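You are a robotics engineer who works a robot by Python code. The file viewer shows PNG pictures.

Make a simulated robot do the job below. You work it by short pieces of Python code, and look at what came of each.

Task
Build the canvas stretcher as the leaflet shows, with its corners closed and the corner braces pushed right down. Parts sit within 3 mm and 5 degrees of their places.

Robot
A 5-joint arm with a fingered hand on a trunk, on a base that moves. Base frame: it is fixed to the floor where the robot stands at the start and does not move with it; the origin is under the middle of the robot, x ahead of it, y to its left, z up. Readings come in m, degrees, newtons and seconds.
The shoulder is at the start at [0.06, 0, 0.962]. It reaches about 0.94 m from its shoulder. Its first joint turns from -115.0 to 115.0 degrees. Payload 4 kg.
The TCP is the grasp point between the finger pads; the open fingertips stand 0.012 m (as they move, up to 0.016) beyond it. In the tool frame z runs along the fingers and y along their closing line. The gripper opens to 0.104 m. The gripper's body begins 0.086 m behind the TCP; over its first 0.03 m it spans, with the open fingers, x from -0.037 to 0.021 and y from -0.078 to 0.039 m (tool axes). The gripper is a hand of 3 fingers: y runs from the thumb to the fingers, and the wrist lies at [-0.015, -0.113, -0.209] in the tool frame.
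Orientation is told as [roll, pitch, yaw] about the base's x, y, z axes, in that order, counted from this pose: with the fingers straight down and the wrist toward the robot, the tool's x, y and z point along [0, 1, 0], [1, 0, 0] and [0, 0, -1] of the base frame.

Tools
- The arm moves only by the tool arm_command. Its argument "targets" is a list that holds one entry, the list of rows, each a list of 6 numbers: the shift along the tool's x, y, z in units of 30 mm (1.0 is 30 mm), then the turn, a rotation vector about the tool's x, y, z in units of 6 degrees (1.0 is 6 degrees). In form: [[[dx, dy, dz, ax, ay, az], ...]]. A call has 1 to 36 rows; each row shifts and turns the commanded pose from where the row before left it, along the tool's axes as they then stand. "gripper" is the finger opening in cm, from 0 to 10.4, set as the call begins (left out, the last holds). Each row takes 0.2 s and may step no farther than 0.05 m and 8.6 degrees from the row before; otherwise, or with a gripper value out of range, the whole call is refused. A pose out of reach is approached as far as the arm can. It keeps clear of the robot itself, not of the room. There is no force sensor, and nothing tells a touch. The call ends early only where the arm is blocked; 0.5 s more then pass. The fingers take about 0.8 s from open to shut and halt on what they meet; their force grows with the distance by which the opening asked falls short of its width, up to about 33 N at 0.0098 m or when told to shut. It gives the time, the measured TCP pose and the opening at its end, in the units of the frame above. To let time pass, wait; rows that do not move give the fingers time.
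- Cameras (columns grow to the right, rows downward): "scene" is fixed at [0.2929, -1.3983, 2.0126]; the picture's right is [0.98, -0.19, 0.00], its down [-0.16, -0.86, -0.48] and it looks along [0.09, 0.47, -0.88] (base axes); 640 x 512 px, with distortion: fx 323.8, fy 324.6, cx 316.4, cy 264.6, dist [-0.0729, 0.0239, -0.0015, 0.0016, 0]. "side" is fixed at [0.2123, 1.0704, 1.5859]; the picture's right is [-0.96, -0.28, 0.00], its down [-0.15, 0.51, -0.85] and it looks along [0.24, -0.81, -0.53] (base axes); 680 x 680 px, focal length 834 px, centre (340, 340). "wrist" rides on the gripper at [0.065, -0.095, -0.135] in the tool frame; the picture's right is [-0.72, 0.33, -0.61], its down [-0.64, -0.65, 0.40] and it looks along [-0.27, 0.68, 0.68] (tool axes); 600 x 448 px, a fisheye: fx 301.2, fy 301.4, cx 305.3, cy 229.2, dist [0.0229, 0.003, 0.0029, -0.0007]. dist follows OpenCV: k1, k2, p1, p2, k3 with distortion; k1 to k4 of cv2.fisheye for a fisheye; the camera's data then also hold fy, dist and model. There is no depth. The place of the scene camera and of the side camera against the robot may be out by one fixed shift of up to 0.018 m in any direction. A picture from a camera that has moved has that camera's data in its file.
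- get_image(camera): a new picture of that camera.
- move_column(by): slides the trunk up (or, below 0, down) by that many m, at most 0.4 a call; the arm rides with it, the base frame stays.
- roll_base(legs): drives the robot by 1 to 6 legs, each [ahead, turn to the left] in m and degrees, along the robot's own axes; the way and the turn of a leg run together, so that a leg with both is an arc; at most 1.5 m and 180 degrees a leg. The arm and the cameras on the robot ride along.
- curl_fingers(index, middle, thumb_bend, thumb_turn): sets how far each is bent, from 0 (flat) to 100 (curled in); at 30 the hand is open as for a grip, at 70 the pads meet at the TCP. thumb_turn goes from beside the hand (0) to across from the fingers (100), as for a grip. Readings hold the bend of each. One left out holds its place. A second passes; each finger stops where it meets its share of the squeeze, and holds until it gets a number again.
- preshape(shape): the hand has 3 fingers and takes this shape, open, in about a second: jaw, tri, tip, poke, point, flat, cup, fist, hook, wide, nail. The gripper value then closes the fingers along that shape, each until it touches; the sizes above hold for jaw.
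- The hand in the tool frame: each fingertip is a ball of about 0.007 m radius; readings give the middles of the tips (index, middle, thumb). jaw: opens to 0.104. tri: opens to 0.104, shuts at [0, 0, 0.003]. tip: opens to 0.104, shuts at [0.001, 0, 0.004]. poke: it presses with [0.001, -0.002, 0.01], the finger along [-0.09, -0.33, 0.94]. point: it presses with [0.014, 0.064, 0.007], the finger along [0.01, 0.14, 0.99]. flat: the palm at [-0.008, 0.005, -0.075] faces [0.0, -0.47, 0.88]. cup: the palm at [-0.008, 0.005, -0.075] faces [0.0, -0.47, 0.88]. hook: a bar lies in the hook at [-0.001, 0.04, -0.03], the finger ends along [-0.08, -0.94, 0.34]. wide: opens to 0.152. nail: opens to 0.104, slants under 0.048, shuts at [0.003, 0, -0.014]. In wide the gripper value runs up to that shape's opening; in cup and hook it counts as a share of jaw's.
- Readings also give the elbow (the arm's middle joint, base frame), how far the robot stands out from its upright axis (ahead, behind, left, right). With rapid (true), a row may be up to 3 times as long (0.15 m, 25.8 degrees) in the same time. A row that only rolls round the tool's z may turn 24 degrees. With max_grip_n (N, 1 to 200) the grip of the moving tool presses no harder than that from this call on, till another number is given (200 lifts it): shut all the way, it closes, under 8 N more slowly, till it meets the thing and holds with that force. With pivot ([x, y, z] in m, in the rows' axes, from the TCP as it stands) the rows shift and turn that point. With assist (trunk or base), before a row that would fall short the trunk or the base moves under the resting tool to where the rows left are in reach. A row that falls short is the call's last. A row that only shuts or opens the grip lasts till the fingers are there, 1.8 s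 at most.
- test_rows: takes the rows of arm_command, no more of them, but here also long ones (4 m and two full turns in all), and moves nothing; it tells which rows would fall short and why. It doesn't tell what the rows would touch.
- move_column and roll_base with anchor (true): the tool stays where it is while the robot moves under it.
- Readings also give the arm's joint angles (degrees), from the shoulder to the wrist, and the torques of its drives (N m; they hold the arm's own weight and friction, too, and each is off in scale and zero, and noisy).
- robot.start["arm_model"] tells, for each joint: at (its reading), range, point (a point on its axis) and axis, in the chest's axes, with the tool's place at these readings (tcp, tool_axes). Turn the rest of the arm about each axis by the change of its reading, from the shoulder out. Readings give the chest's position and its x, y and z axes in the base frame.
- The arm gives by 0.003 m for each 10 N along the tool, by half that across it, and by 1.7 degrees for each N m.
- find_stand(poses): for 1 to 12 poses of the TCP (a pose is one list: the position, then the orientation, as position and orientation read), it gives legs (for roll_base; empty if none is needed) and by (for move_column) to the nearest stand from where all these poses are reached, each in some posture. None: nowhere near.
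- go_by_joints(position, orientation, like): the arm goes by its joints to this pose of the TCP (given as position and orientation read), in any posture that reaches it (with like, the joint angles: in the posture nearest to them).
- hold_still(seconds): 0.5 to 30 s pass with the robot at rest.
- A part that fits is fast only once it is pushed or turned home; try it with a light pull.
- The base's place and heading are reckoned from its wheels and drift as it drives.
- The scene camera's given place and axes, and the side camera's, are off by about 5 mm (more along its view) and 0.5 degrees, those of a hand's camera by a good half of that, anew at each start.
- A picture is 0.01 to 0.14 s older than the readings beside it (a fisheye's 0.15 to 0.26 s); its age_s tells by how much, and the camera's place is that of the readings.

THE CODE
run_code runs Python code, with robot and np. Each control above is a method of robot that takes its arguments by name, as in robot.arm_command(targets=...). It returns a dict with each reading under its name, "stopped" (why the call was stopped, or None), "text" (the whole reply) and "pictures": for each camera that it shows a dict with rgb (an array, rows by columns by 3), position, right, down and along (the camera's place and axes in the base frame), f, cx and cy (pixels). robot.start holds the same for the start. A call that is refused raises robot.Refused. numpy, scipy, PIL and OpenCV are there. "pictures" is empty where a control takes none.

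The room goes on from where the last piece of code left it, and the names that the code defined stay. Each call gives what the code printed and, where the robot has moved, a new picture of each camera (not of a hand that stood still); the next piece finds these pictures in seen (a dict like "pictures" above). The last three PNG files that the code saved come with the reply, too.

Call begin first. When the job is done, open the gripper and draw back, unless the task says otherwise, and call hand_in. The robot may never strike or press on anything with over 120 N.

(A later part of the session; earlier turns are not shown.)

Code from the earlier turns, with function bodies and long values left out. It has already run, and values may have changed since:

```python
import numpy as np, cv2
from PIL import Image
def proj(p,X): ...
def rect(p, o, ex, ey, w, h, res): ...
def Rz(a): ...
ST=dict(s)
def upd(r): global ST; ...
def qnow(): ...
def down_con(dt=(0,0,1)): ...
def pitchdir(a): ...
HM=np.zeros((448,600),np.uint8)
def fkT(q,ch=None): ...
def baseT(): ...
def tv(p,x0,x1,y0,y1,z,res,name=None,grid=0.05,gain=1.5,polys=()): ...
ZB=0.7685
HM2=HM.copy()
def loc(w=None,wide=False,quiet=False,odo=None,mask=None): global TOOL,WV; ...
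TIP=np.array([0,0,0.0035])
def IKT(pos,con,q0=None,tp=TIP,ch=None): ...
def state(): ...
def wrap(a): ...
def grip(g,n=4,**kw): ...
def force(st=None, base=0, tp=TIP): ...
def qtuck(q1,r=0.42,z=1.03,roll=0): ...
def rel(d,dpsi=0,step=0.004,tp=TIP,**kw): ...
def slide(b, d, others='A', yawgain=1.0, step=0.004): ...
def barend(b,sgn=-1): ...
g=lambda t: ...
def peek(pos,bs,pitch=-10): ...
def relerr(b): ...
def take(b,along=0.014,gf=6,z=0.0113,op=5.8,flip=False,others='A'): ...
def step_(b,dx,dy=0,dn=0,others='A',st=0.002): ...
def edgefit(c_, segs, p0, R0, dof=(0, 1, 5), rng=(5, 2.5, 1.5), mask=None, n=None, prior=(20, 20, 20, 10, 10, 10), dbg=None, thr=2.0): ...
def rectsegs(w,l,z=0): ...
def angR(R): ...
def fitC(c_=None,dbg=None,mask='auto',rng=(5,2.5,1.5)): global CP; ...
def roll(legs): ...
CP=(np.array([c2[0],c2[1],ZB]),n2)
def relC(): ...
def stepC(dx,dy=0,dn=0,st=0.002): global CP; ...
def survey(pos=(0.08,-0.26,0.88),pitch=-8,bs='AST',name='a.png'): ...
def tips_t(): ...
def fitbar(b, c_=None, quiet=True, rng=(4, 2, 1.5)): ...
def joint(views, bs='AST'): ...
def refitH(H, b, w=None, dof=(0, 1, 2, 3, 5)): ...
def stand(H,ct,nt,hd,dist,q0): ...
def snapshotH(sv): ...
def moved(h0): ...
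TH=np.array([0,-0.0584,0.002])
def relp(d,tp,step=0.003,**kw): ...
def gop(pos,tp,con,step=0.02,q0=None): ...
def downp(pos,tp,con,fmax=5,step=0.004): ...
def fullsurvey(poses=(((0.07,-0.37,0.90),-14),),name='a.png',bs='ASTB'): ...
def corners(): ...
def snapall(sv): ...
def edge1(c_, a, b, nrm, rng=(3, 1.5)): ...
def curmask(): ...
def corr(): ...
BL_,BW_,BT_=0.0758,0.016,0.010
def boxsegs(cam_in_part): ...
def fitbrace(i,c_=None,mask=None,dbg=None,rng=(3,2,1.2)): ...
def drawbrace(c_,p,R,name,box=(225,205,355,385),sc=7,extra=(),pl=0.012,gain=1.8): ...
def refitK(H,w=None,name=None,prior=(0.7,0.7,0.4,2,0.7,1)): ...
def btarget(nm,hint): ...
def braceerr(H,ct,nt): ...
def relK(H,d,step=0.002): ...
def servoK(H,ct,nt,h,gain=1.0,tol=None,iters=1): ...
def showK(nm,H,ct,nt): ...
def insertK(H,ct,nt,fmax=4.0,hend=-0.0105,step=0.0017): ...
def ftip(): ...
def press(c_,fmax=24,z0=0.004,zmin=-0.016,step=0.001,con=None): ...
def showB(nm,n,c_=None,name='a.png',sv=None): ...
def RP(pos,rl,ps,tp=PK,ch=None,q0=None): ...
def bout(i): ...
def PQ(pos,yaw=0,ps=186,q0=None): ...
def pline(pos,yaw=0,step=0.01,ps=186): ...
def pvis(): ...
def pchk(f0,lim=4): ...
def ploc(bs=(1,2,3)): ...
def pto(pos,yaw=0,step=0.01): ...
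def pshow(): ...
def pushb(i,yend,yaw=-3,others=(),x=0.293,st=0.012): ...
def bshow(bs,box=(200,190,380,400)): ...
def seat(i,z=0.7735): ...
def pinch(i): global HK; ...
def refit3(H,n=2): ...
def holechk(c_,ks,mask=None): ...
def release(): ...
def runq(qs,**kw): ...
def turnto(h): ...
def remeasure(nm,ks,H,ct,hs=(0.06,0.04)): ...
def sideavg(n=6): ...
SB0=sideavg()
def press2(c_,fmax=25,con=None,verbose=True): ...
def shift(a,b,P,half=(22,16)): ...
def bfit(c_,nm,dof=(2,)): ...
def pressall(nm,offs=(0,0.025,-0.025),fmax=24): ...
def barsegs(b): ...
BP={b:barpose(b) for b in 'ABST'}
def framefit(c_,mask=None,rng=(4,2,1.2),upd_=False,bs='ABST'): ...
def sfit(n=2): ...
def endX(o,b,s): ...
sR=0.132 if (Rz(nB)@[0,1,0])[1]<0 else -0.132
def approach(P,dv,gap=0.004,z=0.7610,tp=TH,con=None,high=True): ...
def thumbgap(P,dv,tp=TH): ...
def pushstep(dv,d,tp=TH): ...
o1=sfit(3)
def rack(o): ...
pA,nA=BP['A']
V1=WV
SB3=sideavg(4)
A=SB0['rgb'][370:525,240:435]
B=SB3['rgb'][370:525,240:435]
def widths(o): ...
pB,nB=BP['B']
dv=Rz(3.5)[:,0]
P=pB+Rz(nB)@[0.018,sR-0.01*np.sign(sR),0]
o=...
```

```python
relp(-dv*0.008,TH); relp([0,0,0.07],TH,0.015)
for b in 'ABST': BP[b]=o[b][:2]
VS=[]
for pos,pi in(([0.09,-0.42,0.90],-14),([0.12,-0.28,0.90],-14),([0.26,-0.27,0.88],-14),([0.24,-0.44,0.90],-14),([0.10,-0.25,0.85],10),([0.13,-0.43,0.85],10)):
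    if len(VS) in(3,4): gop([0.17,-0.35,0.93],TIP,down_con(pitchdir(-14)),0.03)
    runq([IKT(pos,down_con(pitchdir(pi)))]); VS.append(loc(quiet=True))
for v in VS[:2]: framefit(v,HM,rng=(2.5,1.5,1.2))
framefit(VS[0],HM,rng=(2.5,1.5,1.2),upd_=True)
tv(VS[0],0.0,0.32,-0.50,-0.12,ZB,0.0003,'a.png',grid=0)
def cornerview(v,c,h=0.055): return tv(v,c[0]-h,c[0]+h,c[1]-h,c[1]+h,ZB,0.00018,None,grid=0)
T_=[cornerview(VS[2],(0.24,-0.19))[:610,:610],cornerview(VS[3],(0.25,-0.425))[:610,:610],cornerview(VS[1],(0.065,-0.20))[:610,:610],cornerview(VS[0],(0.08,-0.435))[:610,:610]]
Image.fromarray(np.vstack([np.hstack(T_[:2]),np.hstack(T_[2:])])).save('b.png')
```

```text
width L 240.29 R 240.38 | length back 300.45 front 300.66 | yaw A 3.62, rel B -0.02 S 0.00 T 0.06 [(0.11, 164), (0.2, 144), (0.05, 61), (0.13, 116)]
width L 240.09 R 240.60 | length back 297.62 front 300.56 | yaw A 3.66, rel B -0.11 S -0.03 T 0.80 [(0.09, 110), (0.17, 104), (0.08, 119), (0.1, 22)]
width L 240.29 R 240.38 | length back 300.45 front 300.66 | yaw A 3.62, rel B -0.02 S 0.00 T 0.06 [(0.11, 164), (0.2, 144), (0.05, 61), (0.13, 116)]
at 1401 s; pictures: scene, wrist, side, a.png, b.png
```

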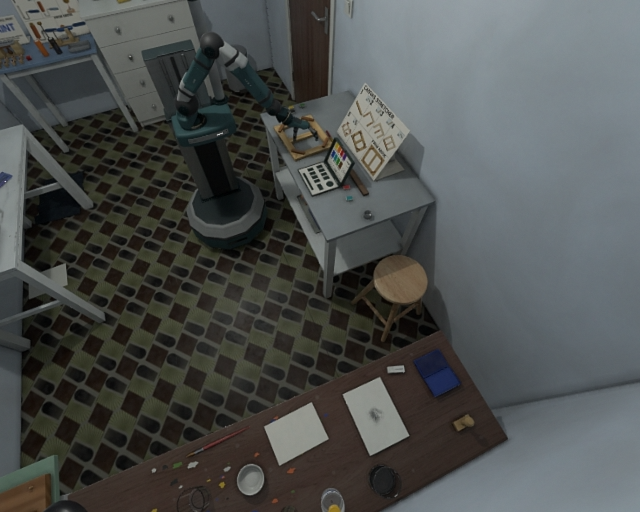

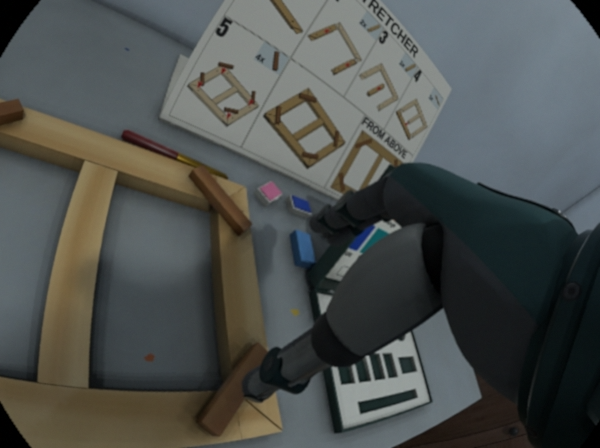

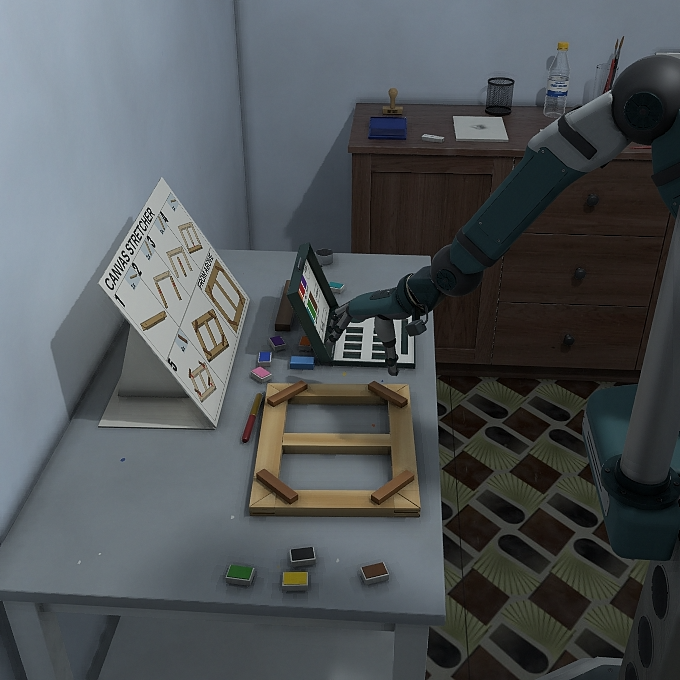

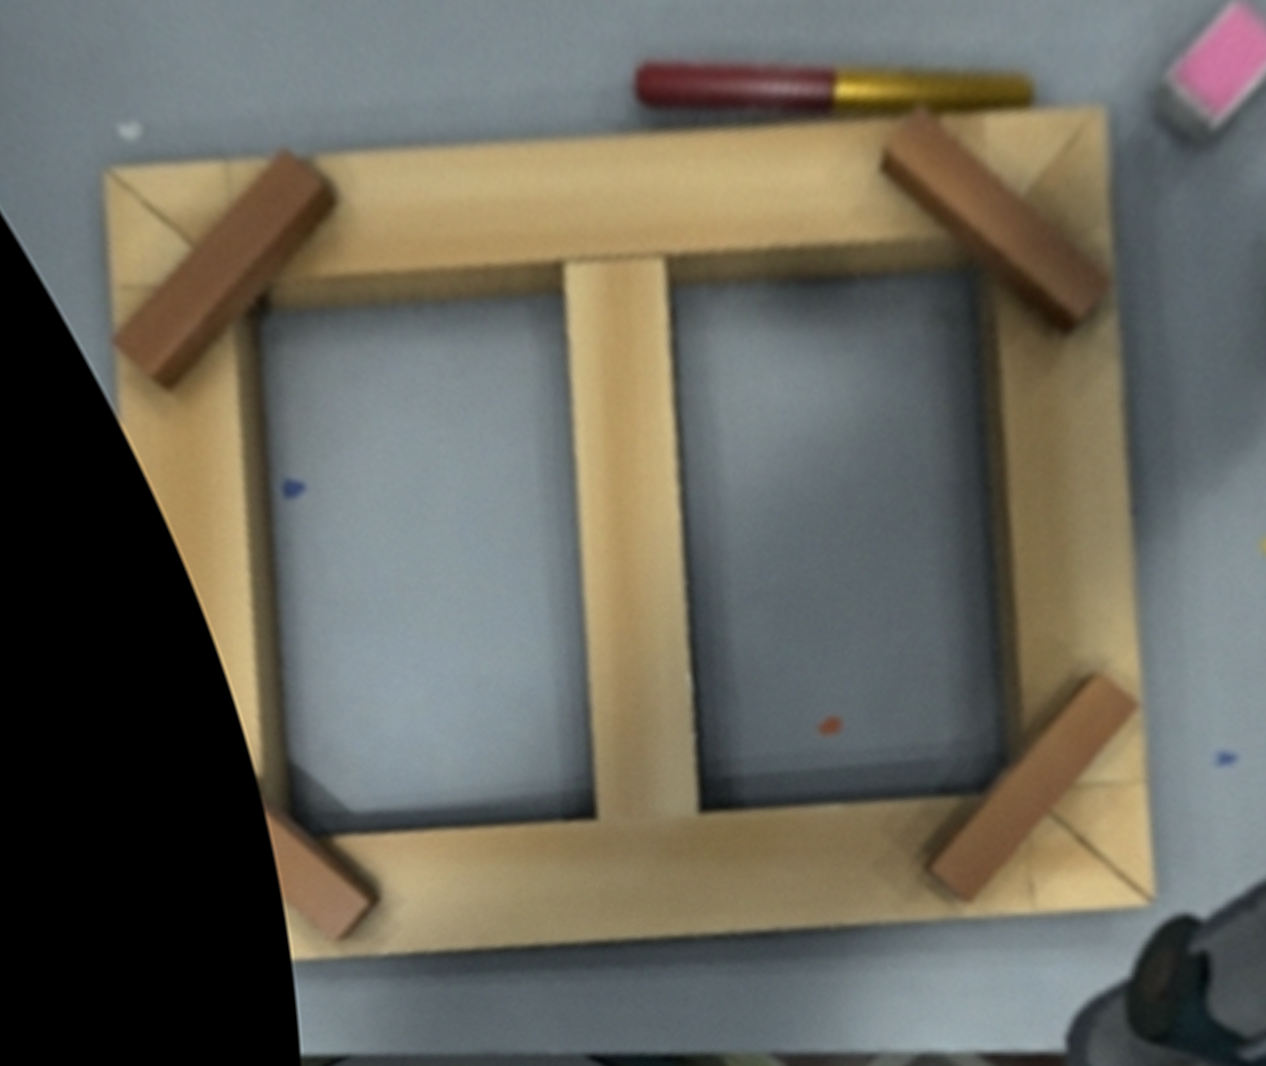

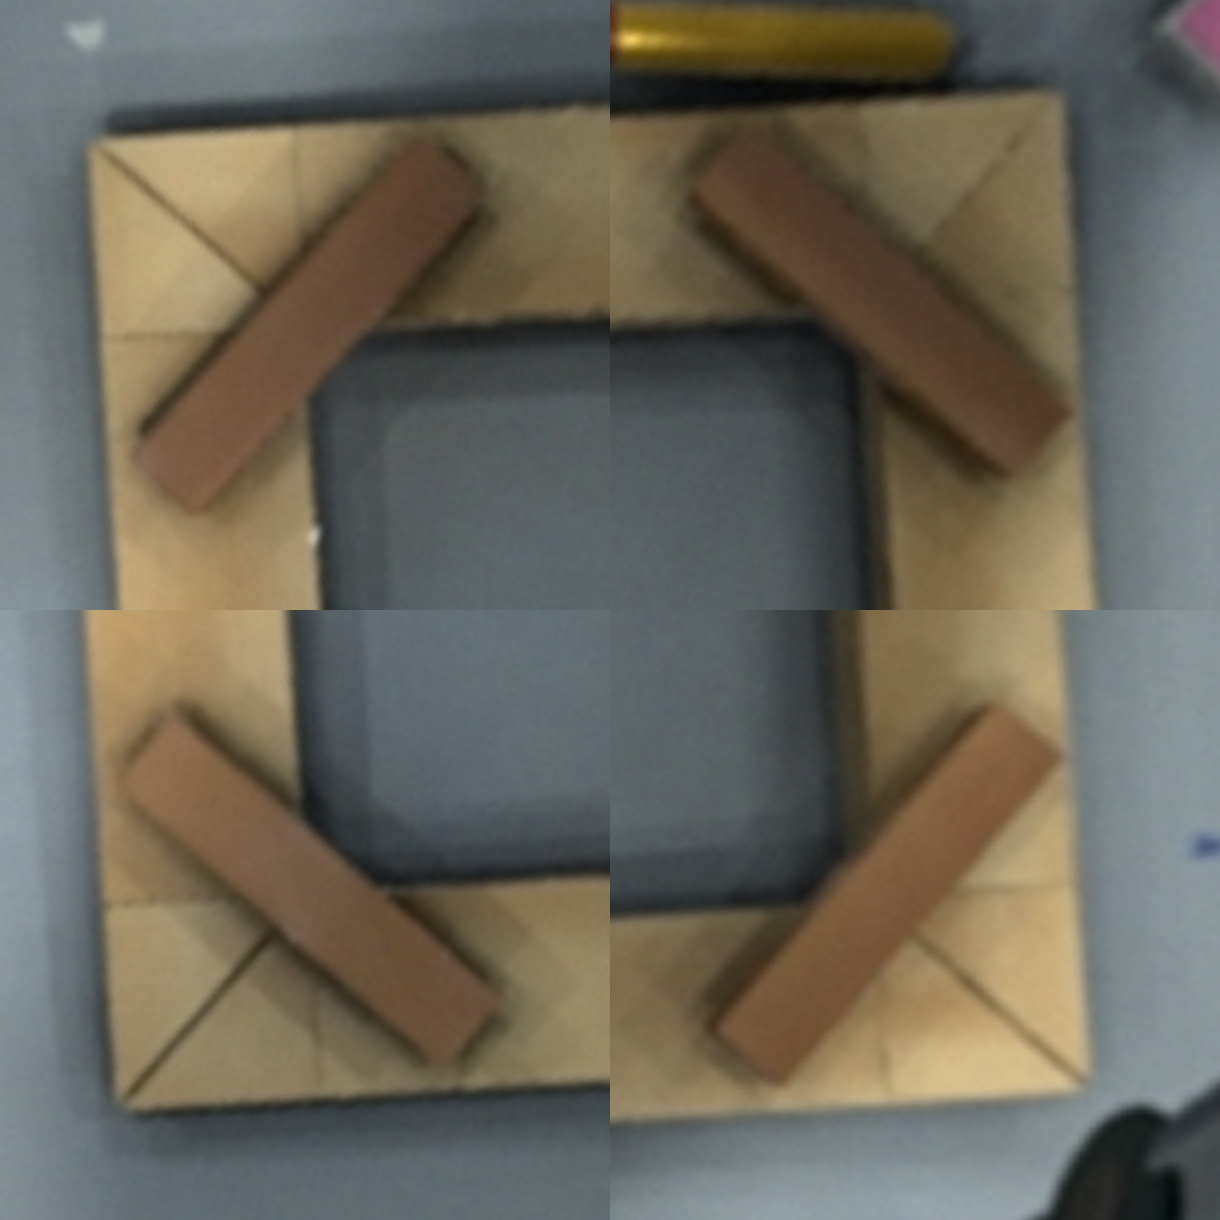

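```python
SB4=sideavg(5)
pA,nA=BP['A']; RA=Rz(nA)
# frame centre from the four bars
def lineoff(b): return (BP[b][0]-pA)
yS=(BP['S'][0]-pA)@RA[:,1]; yT=(BP['T'][0]-pA)@RA[:,1]; xB=(BP['B'][0]-pA)@RA[:,0]; C0=pA+RA@[xB/2,(yS+yT)/2,0]; print('centre',C0.round(4))
NOM={'BL':(0.083,0.113,-45),'BR':(0.083,-0.113,45),'FL':(-0.083,0.113,45),'FR':(-0.083,-0.113,-45)}
def lines(c_,p0,n0,mask):
    # horizontal pose seen from one camera for a guessed height, and how it shifts with that height
    out=[]
    for dz in(0,0.001):
        sg=boxsegs(Rz(n0).T@(c_['position']-p0)); p,R,e,n=edgefit(c_,sg,p0+[0,0,dz],Rz(n0),mask=mask,rng=(2.5,1.5,1.0),thr=1.2); out.append((p,angR(R),e,n))
    return out
for nm,(x,y,a) in NOM.items():
    p0=C0+RA@[x,y,0]; p0[2]=ZB+BT_; n0=nA+a; rows=[];rhs=[];ys=[]
    for c_ in VS+[V1]*0+[SB4]:
        fish=c_.get('model')=='fisheye'; u=proj(c_,p0)[0]
        if fish and(not(20<u[0]<580 and 20<u[1]<430) or HM[int(u[1]),int(u[0])] or np.hypot(u[0]-305,u[1]-229)>290): continue
        (p,n_,e,m),_=lines(c_,p0,n0,HM if fish else None)
        if m<90: continue
        d=p-c_['position']; s=d[:2]/d[2]; ax=Rz(n0)[:2,1]; al=Rz(n0)[:2,0]
        for v,w in((ax,1),(al,0.5)): rows.append(w*np.r_[v,-v@s]); rhs.append(w*v@(p-p0)[:2])
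        ys.append(n_-n0)
    sol,res,_,_=np.linalg.lstsq(np.array(rows),np.array(rhs),rcond=None); print(nm,'views',len(ys),'offset x,y,z mm',(sol*1e3).round(2),'yaw %.1f'%np.mean(ys),'rms %.2f'%(np.sqrt(res[0]/len(rhs))*1e3))
fitC(VS[0],mask=HM); e=RA.T@(CP[0]-C0); print('cross bar across %.2f mm, yaw %.2f'%(e[1]*1e3,wrap(CP[1]-nA+45)%90-45))
```

```text
centre [ 0.159  -0.3087  0.7685]
BL views 4 offset x,y,z mm [0.63 0.44 0.72] yaw -0.6 rms 0.22
BR views 3 offset x,y,z mm [ 0.43 -0.56  0.19] yaw -0.5 rms 0.21
FL views 2 offset x,y,z mm [0.51 0.54 1.07] yaw 0.3 rms 0.17
FR views 3 offset x,y,z mm [ 0.15 -0.04  0.52] yaw 0.8 rms 0.15
C [ 0.1578 -0.3093] n -86.47 moved 1.5 res 0.15 pts 187
cross bar across -0.58 mm, yaw -0.09
at 1401 s; pictures: none, as the robot has not moved
```

```python
gop([0.08,-0.38,0.95],TIP,down_con(pitchdir(10)),0.03); grip(1.0,4)
roll([(-0.36,0)]); loc(wide=True,mask=HM2); print(baseT())
c60=down_con(pitchdir(60))
q=IKT([0.005,-0.29,0.93],c60,[-40,30,110,-60,0]); print(q); runq([q])
print(IKT([0.005,-0.29,0.80],c60))
gop([0.005,-0.29,0.84],TIP,c60); print(force()); gop([0.005,-0.29,0.80],TIP,c60,0.01); print(force())
def wavg(n=5):
    vs=[loc(quiet=True,mask=HM2) for _ in range(n)]; return dict(vs[-1],rgb=np.mean([v['rgb'].astype(np.float32) for v in vs],0))
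VL=wavg(); print(VL['position'])
def elev(v,c,w=0.06,res=0.0001,z0=0.745,z1=0.79):
    d=c-v['position']; d[2]=0; d/=np.linalg.norm(d); r=np.array([d[1],-d[0],0])
    return np.clip(rect(v,np.r_[c[:2],z1]-r*w,r,[0,0,-1],2*w,z1-z0,res)*1.8,0,255).astype(np.uint8)
PB={nm:C0+RA@[x,y,0] for nm,(x,y,a) in NOM.items()}
Image.fromarray(np.vstack([elev(VL,PB[k]) for k in('FL','BL')])).save('a.png')
```

```text
base [ -0.3835   0.242  -90.1805] None
loc n 7 res {} corr [-0.   -0.    0.05 -0.    0.04  0.   -3.77 -1.04  0.08] tool [ 0.0833 -0.0269  0.9554] [  0.21 -10.11 -25.98]
[ -0.3873   0.2408 -90.099 ]
[-38.4616  40.4873 125.3909 -82.8914   0.0092]
[-38.4674  62.8367 114.6923 -94.5345   0.0009]
[-1.1384  0.6012 -0.0126]
[-0.8328  1.1425  0.6038]
[-0.0458 -0.1188  0.7859]
at 1416 s; pictures: scene, wrist, side, a.png
```

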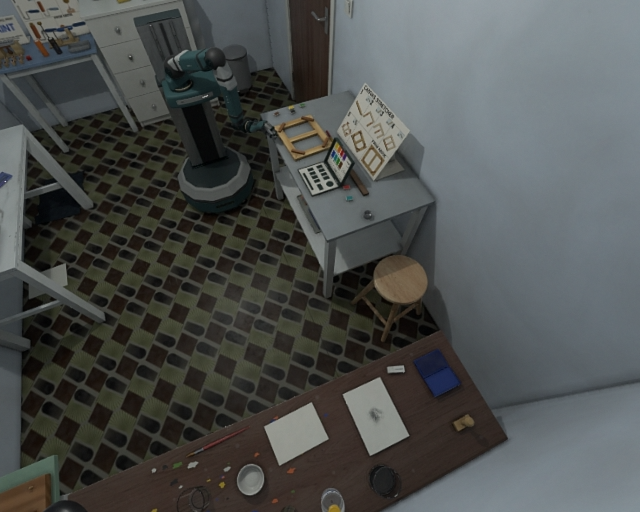

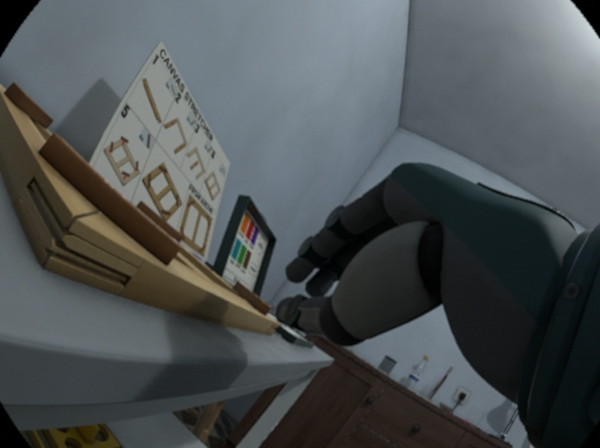

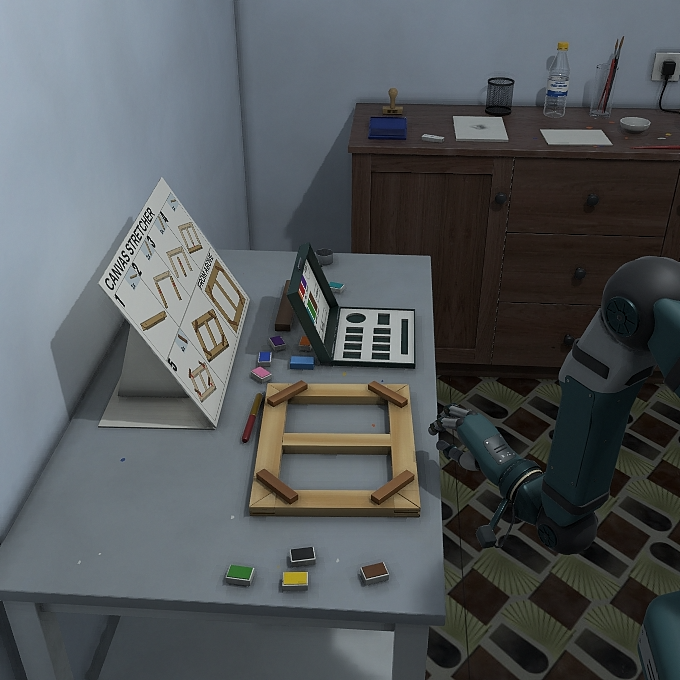

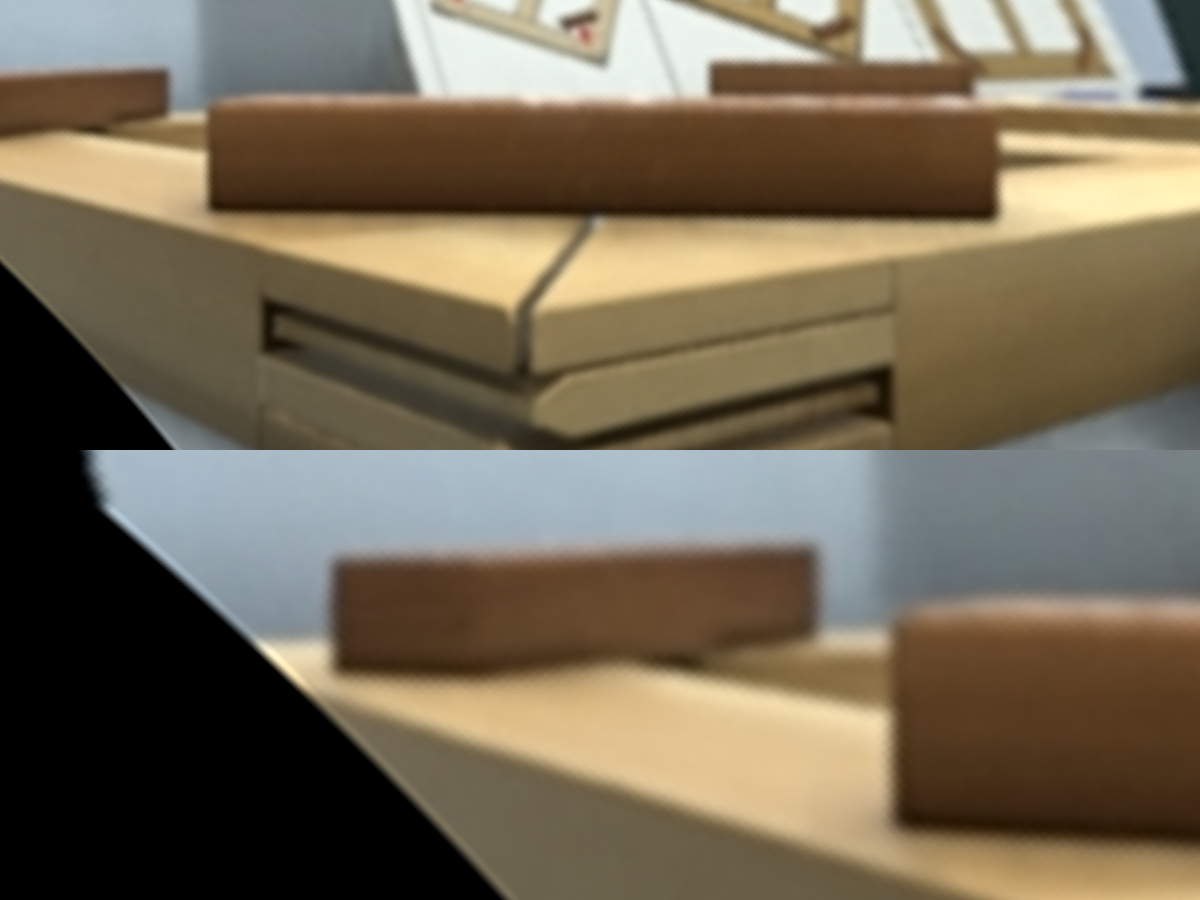

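```python
c67=down_con(pitchdir(67))
gop([-0.012,-0.28,0.825],TIP,c60,0.01); runq([IKT([-0.012,-0.28,0.825],c67)])
p,R=fkT(qnow()); cz=(p+R@[0.065,-0.095,-0.135])[2]; print(qnow(),cz,(p+R@[0,-0.068,-0.05]))
relp([0,0,0.7705-cz],TIP,0.005); print(force())
VL=wavg(); print(VL['position'])
Image.fromarray(np.vstack([elev(VL,PB[k],z0=0.755,z1=0.785) for k in('FL','BL','FR')])).save('a.png')
```

```text
[ -37.8   63.2  117.3 -104.3    0. ] 0.7924768668076918 [-0.0575 -0.2205  0.7838]
[-0.8371  0.7296  0.3526]
[-0.0582 -0.1105  0.7709]
at 1422 s; pictures: scene, wrist, side, a.png
```

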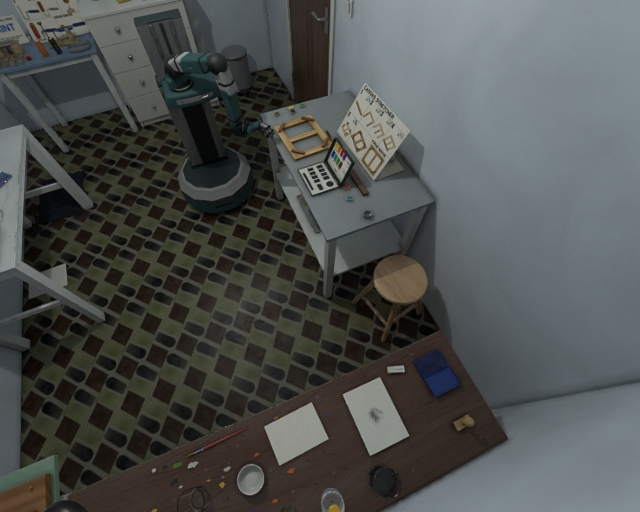

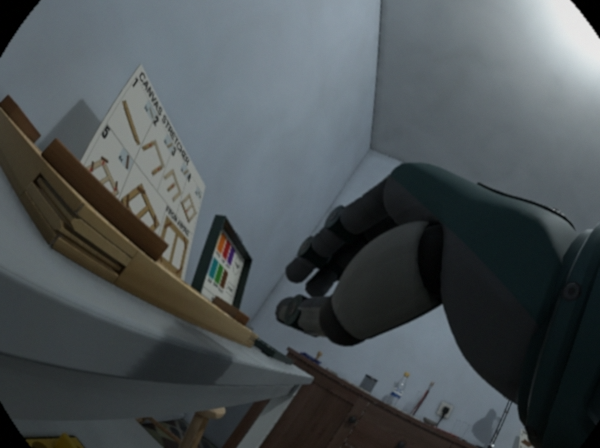

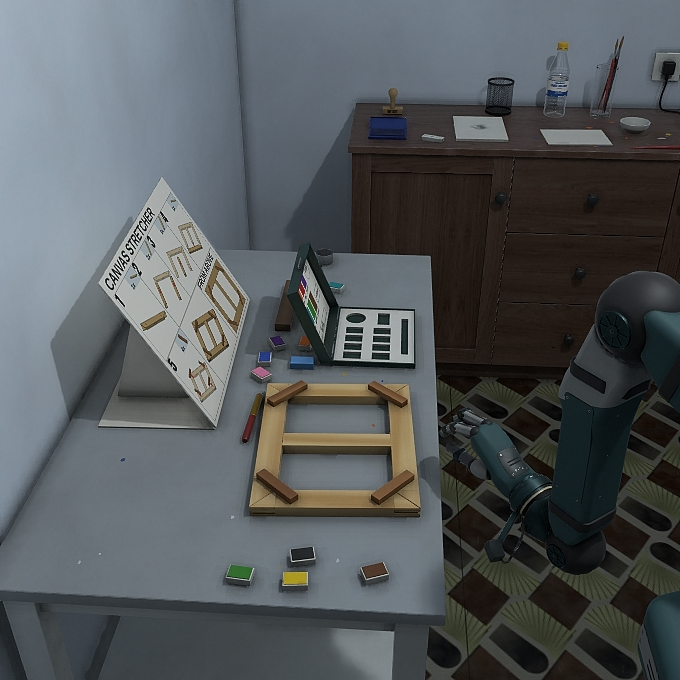

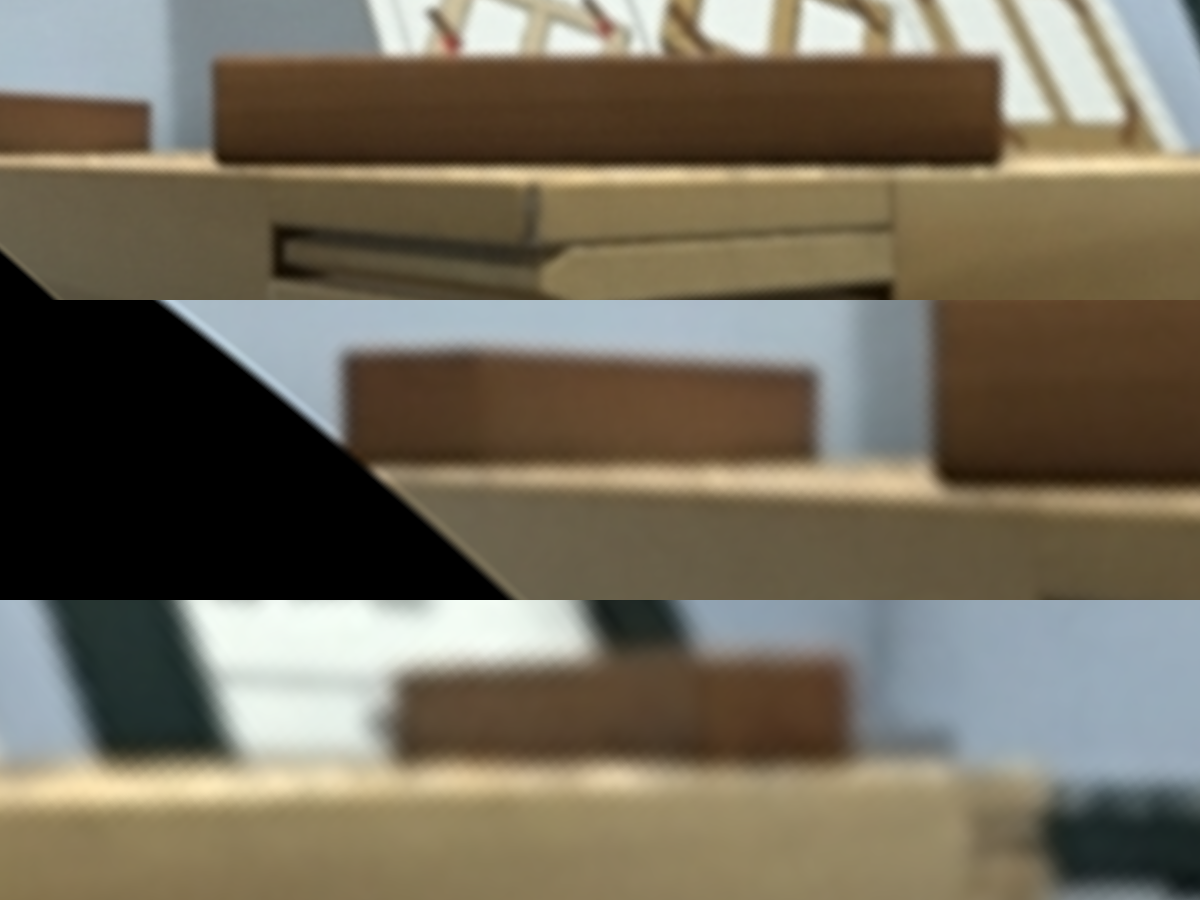

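```python
relp([0,0,0.10],TIP,0.015)
runq([qtuck(-25,r=0.42,z=1.05)]); grip(10.4,5); state()
upd(robot.hold_still(seconds=3))
SB5=sideavg(4); framefit(SB4,rng=(2,1.5,1.2)); framefit(SB5,rng=(2,1.5,1.2))
S0_=robot.start['pictures']['side']['rgb']
A=S0_[160:610,80:460]; B=SB5['rgb'][160:610,80:460]
Image.fromarray(np.clip(cv2.resize(np.hstack([A,B]).astype(np.float32),None,fx=2.3,fy=2.3,interpolation=cv2.INTER_CUBIC)*1.2,0,255).astype(np.uint8)).save('a.png')
```

```text
t 1433.1 tip [-0.1946 -0.1947  1.0469] yaw -65.34 tilt 0.11 el 0.29 q [-25.1 -11.1 127.   26.8   0.2] w 0.0992 tq [ -1.56 -10.29  -7.44  -0.83  -0.06]
width L 240.35 R 240.26 | length back 300.93 front 300.15 | yaw A 3.58, rel B 0.02 S 0.23 T 0.01 [(0.17, 154), (0.18, 161), (0.15, 119), (0.13, 114)]
width L 240.40 R 240.35 | length back 300.86 front 300.13 | yaw A 3.58, rel B 0.01 S 0.24 T 0.03 [(0.18, 154), (0.18, 164), (0.15, 119), (0.16, 114)]
at 1436 s; pictures: scene, wrist, side, a.png
```

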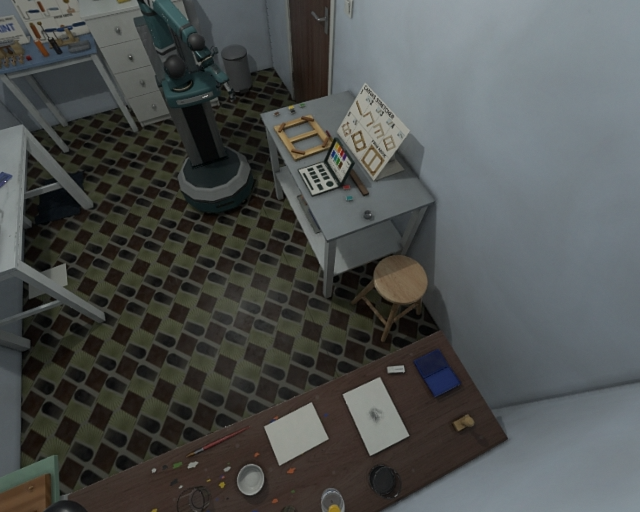

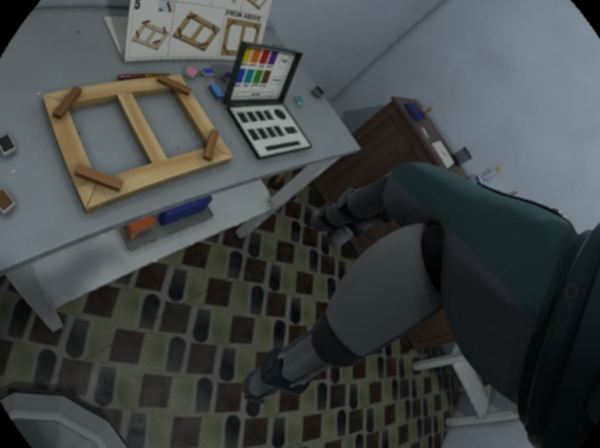

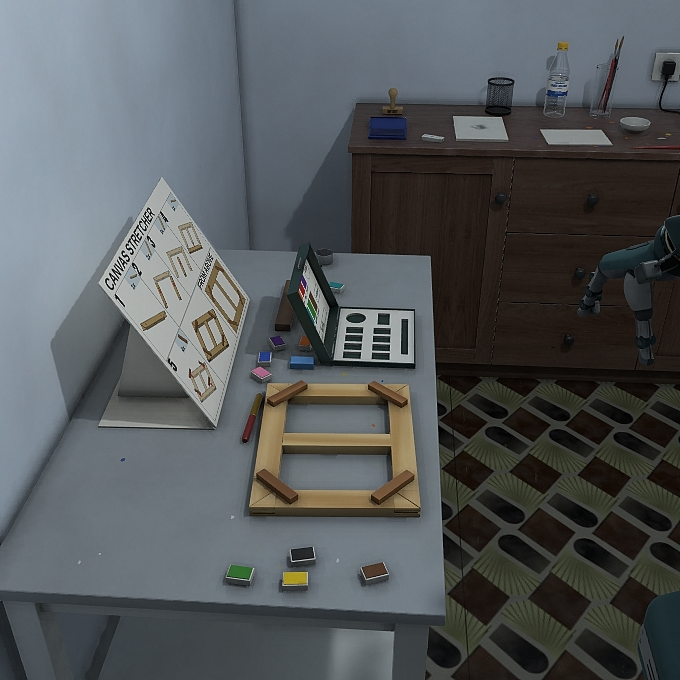

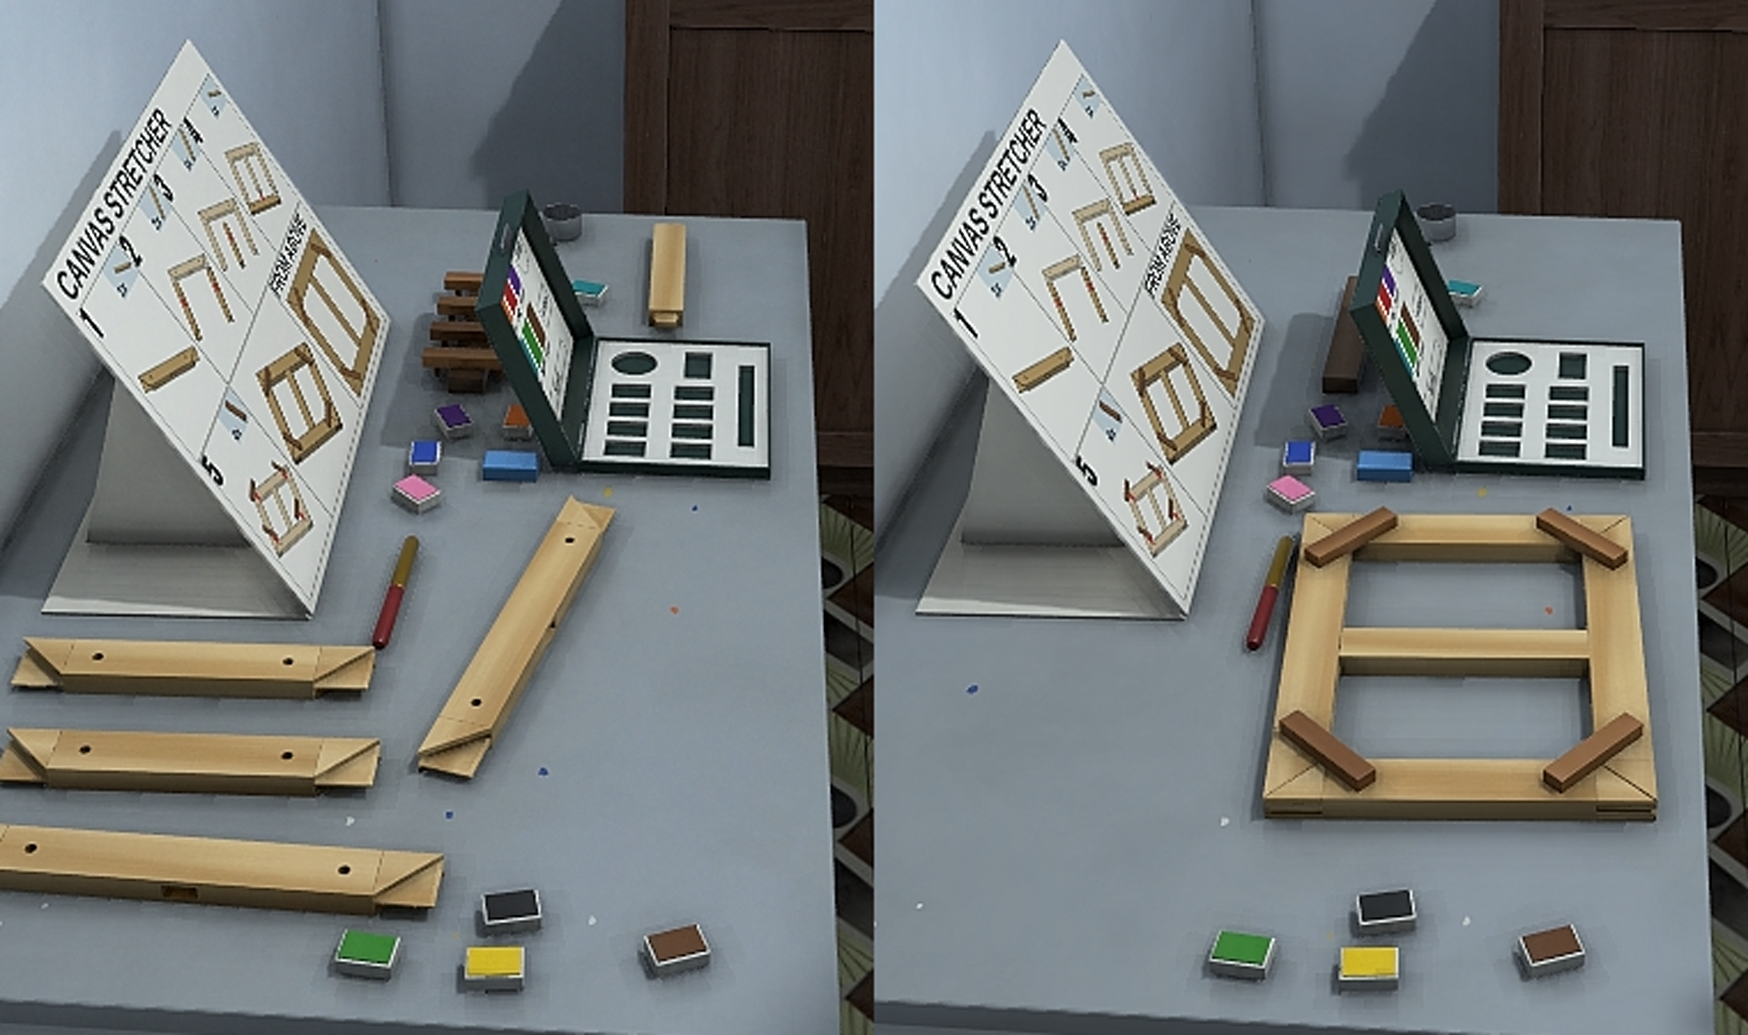

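Request:
hand_in()

```text
Handed in.
```

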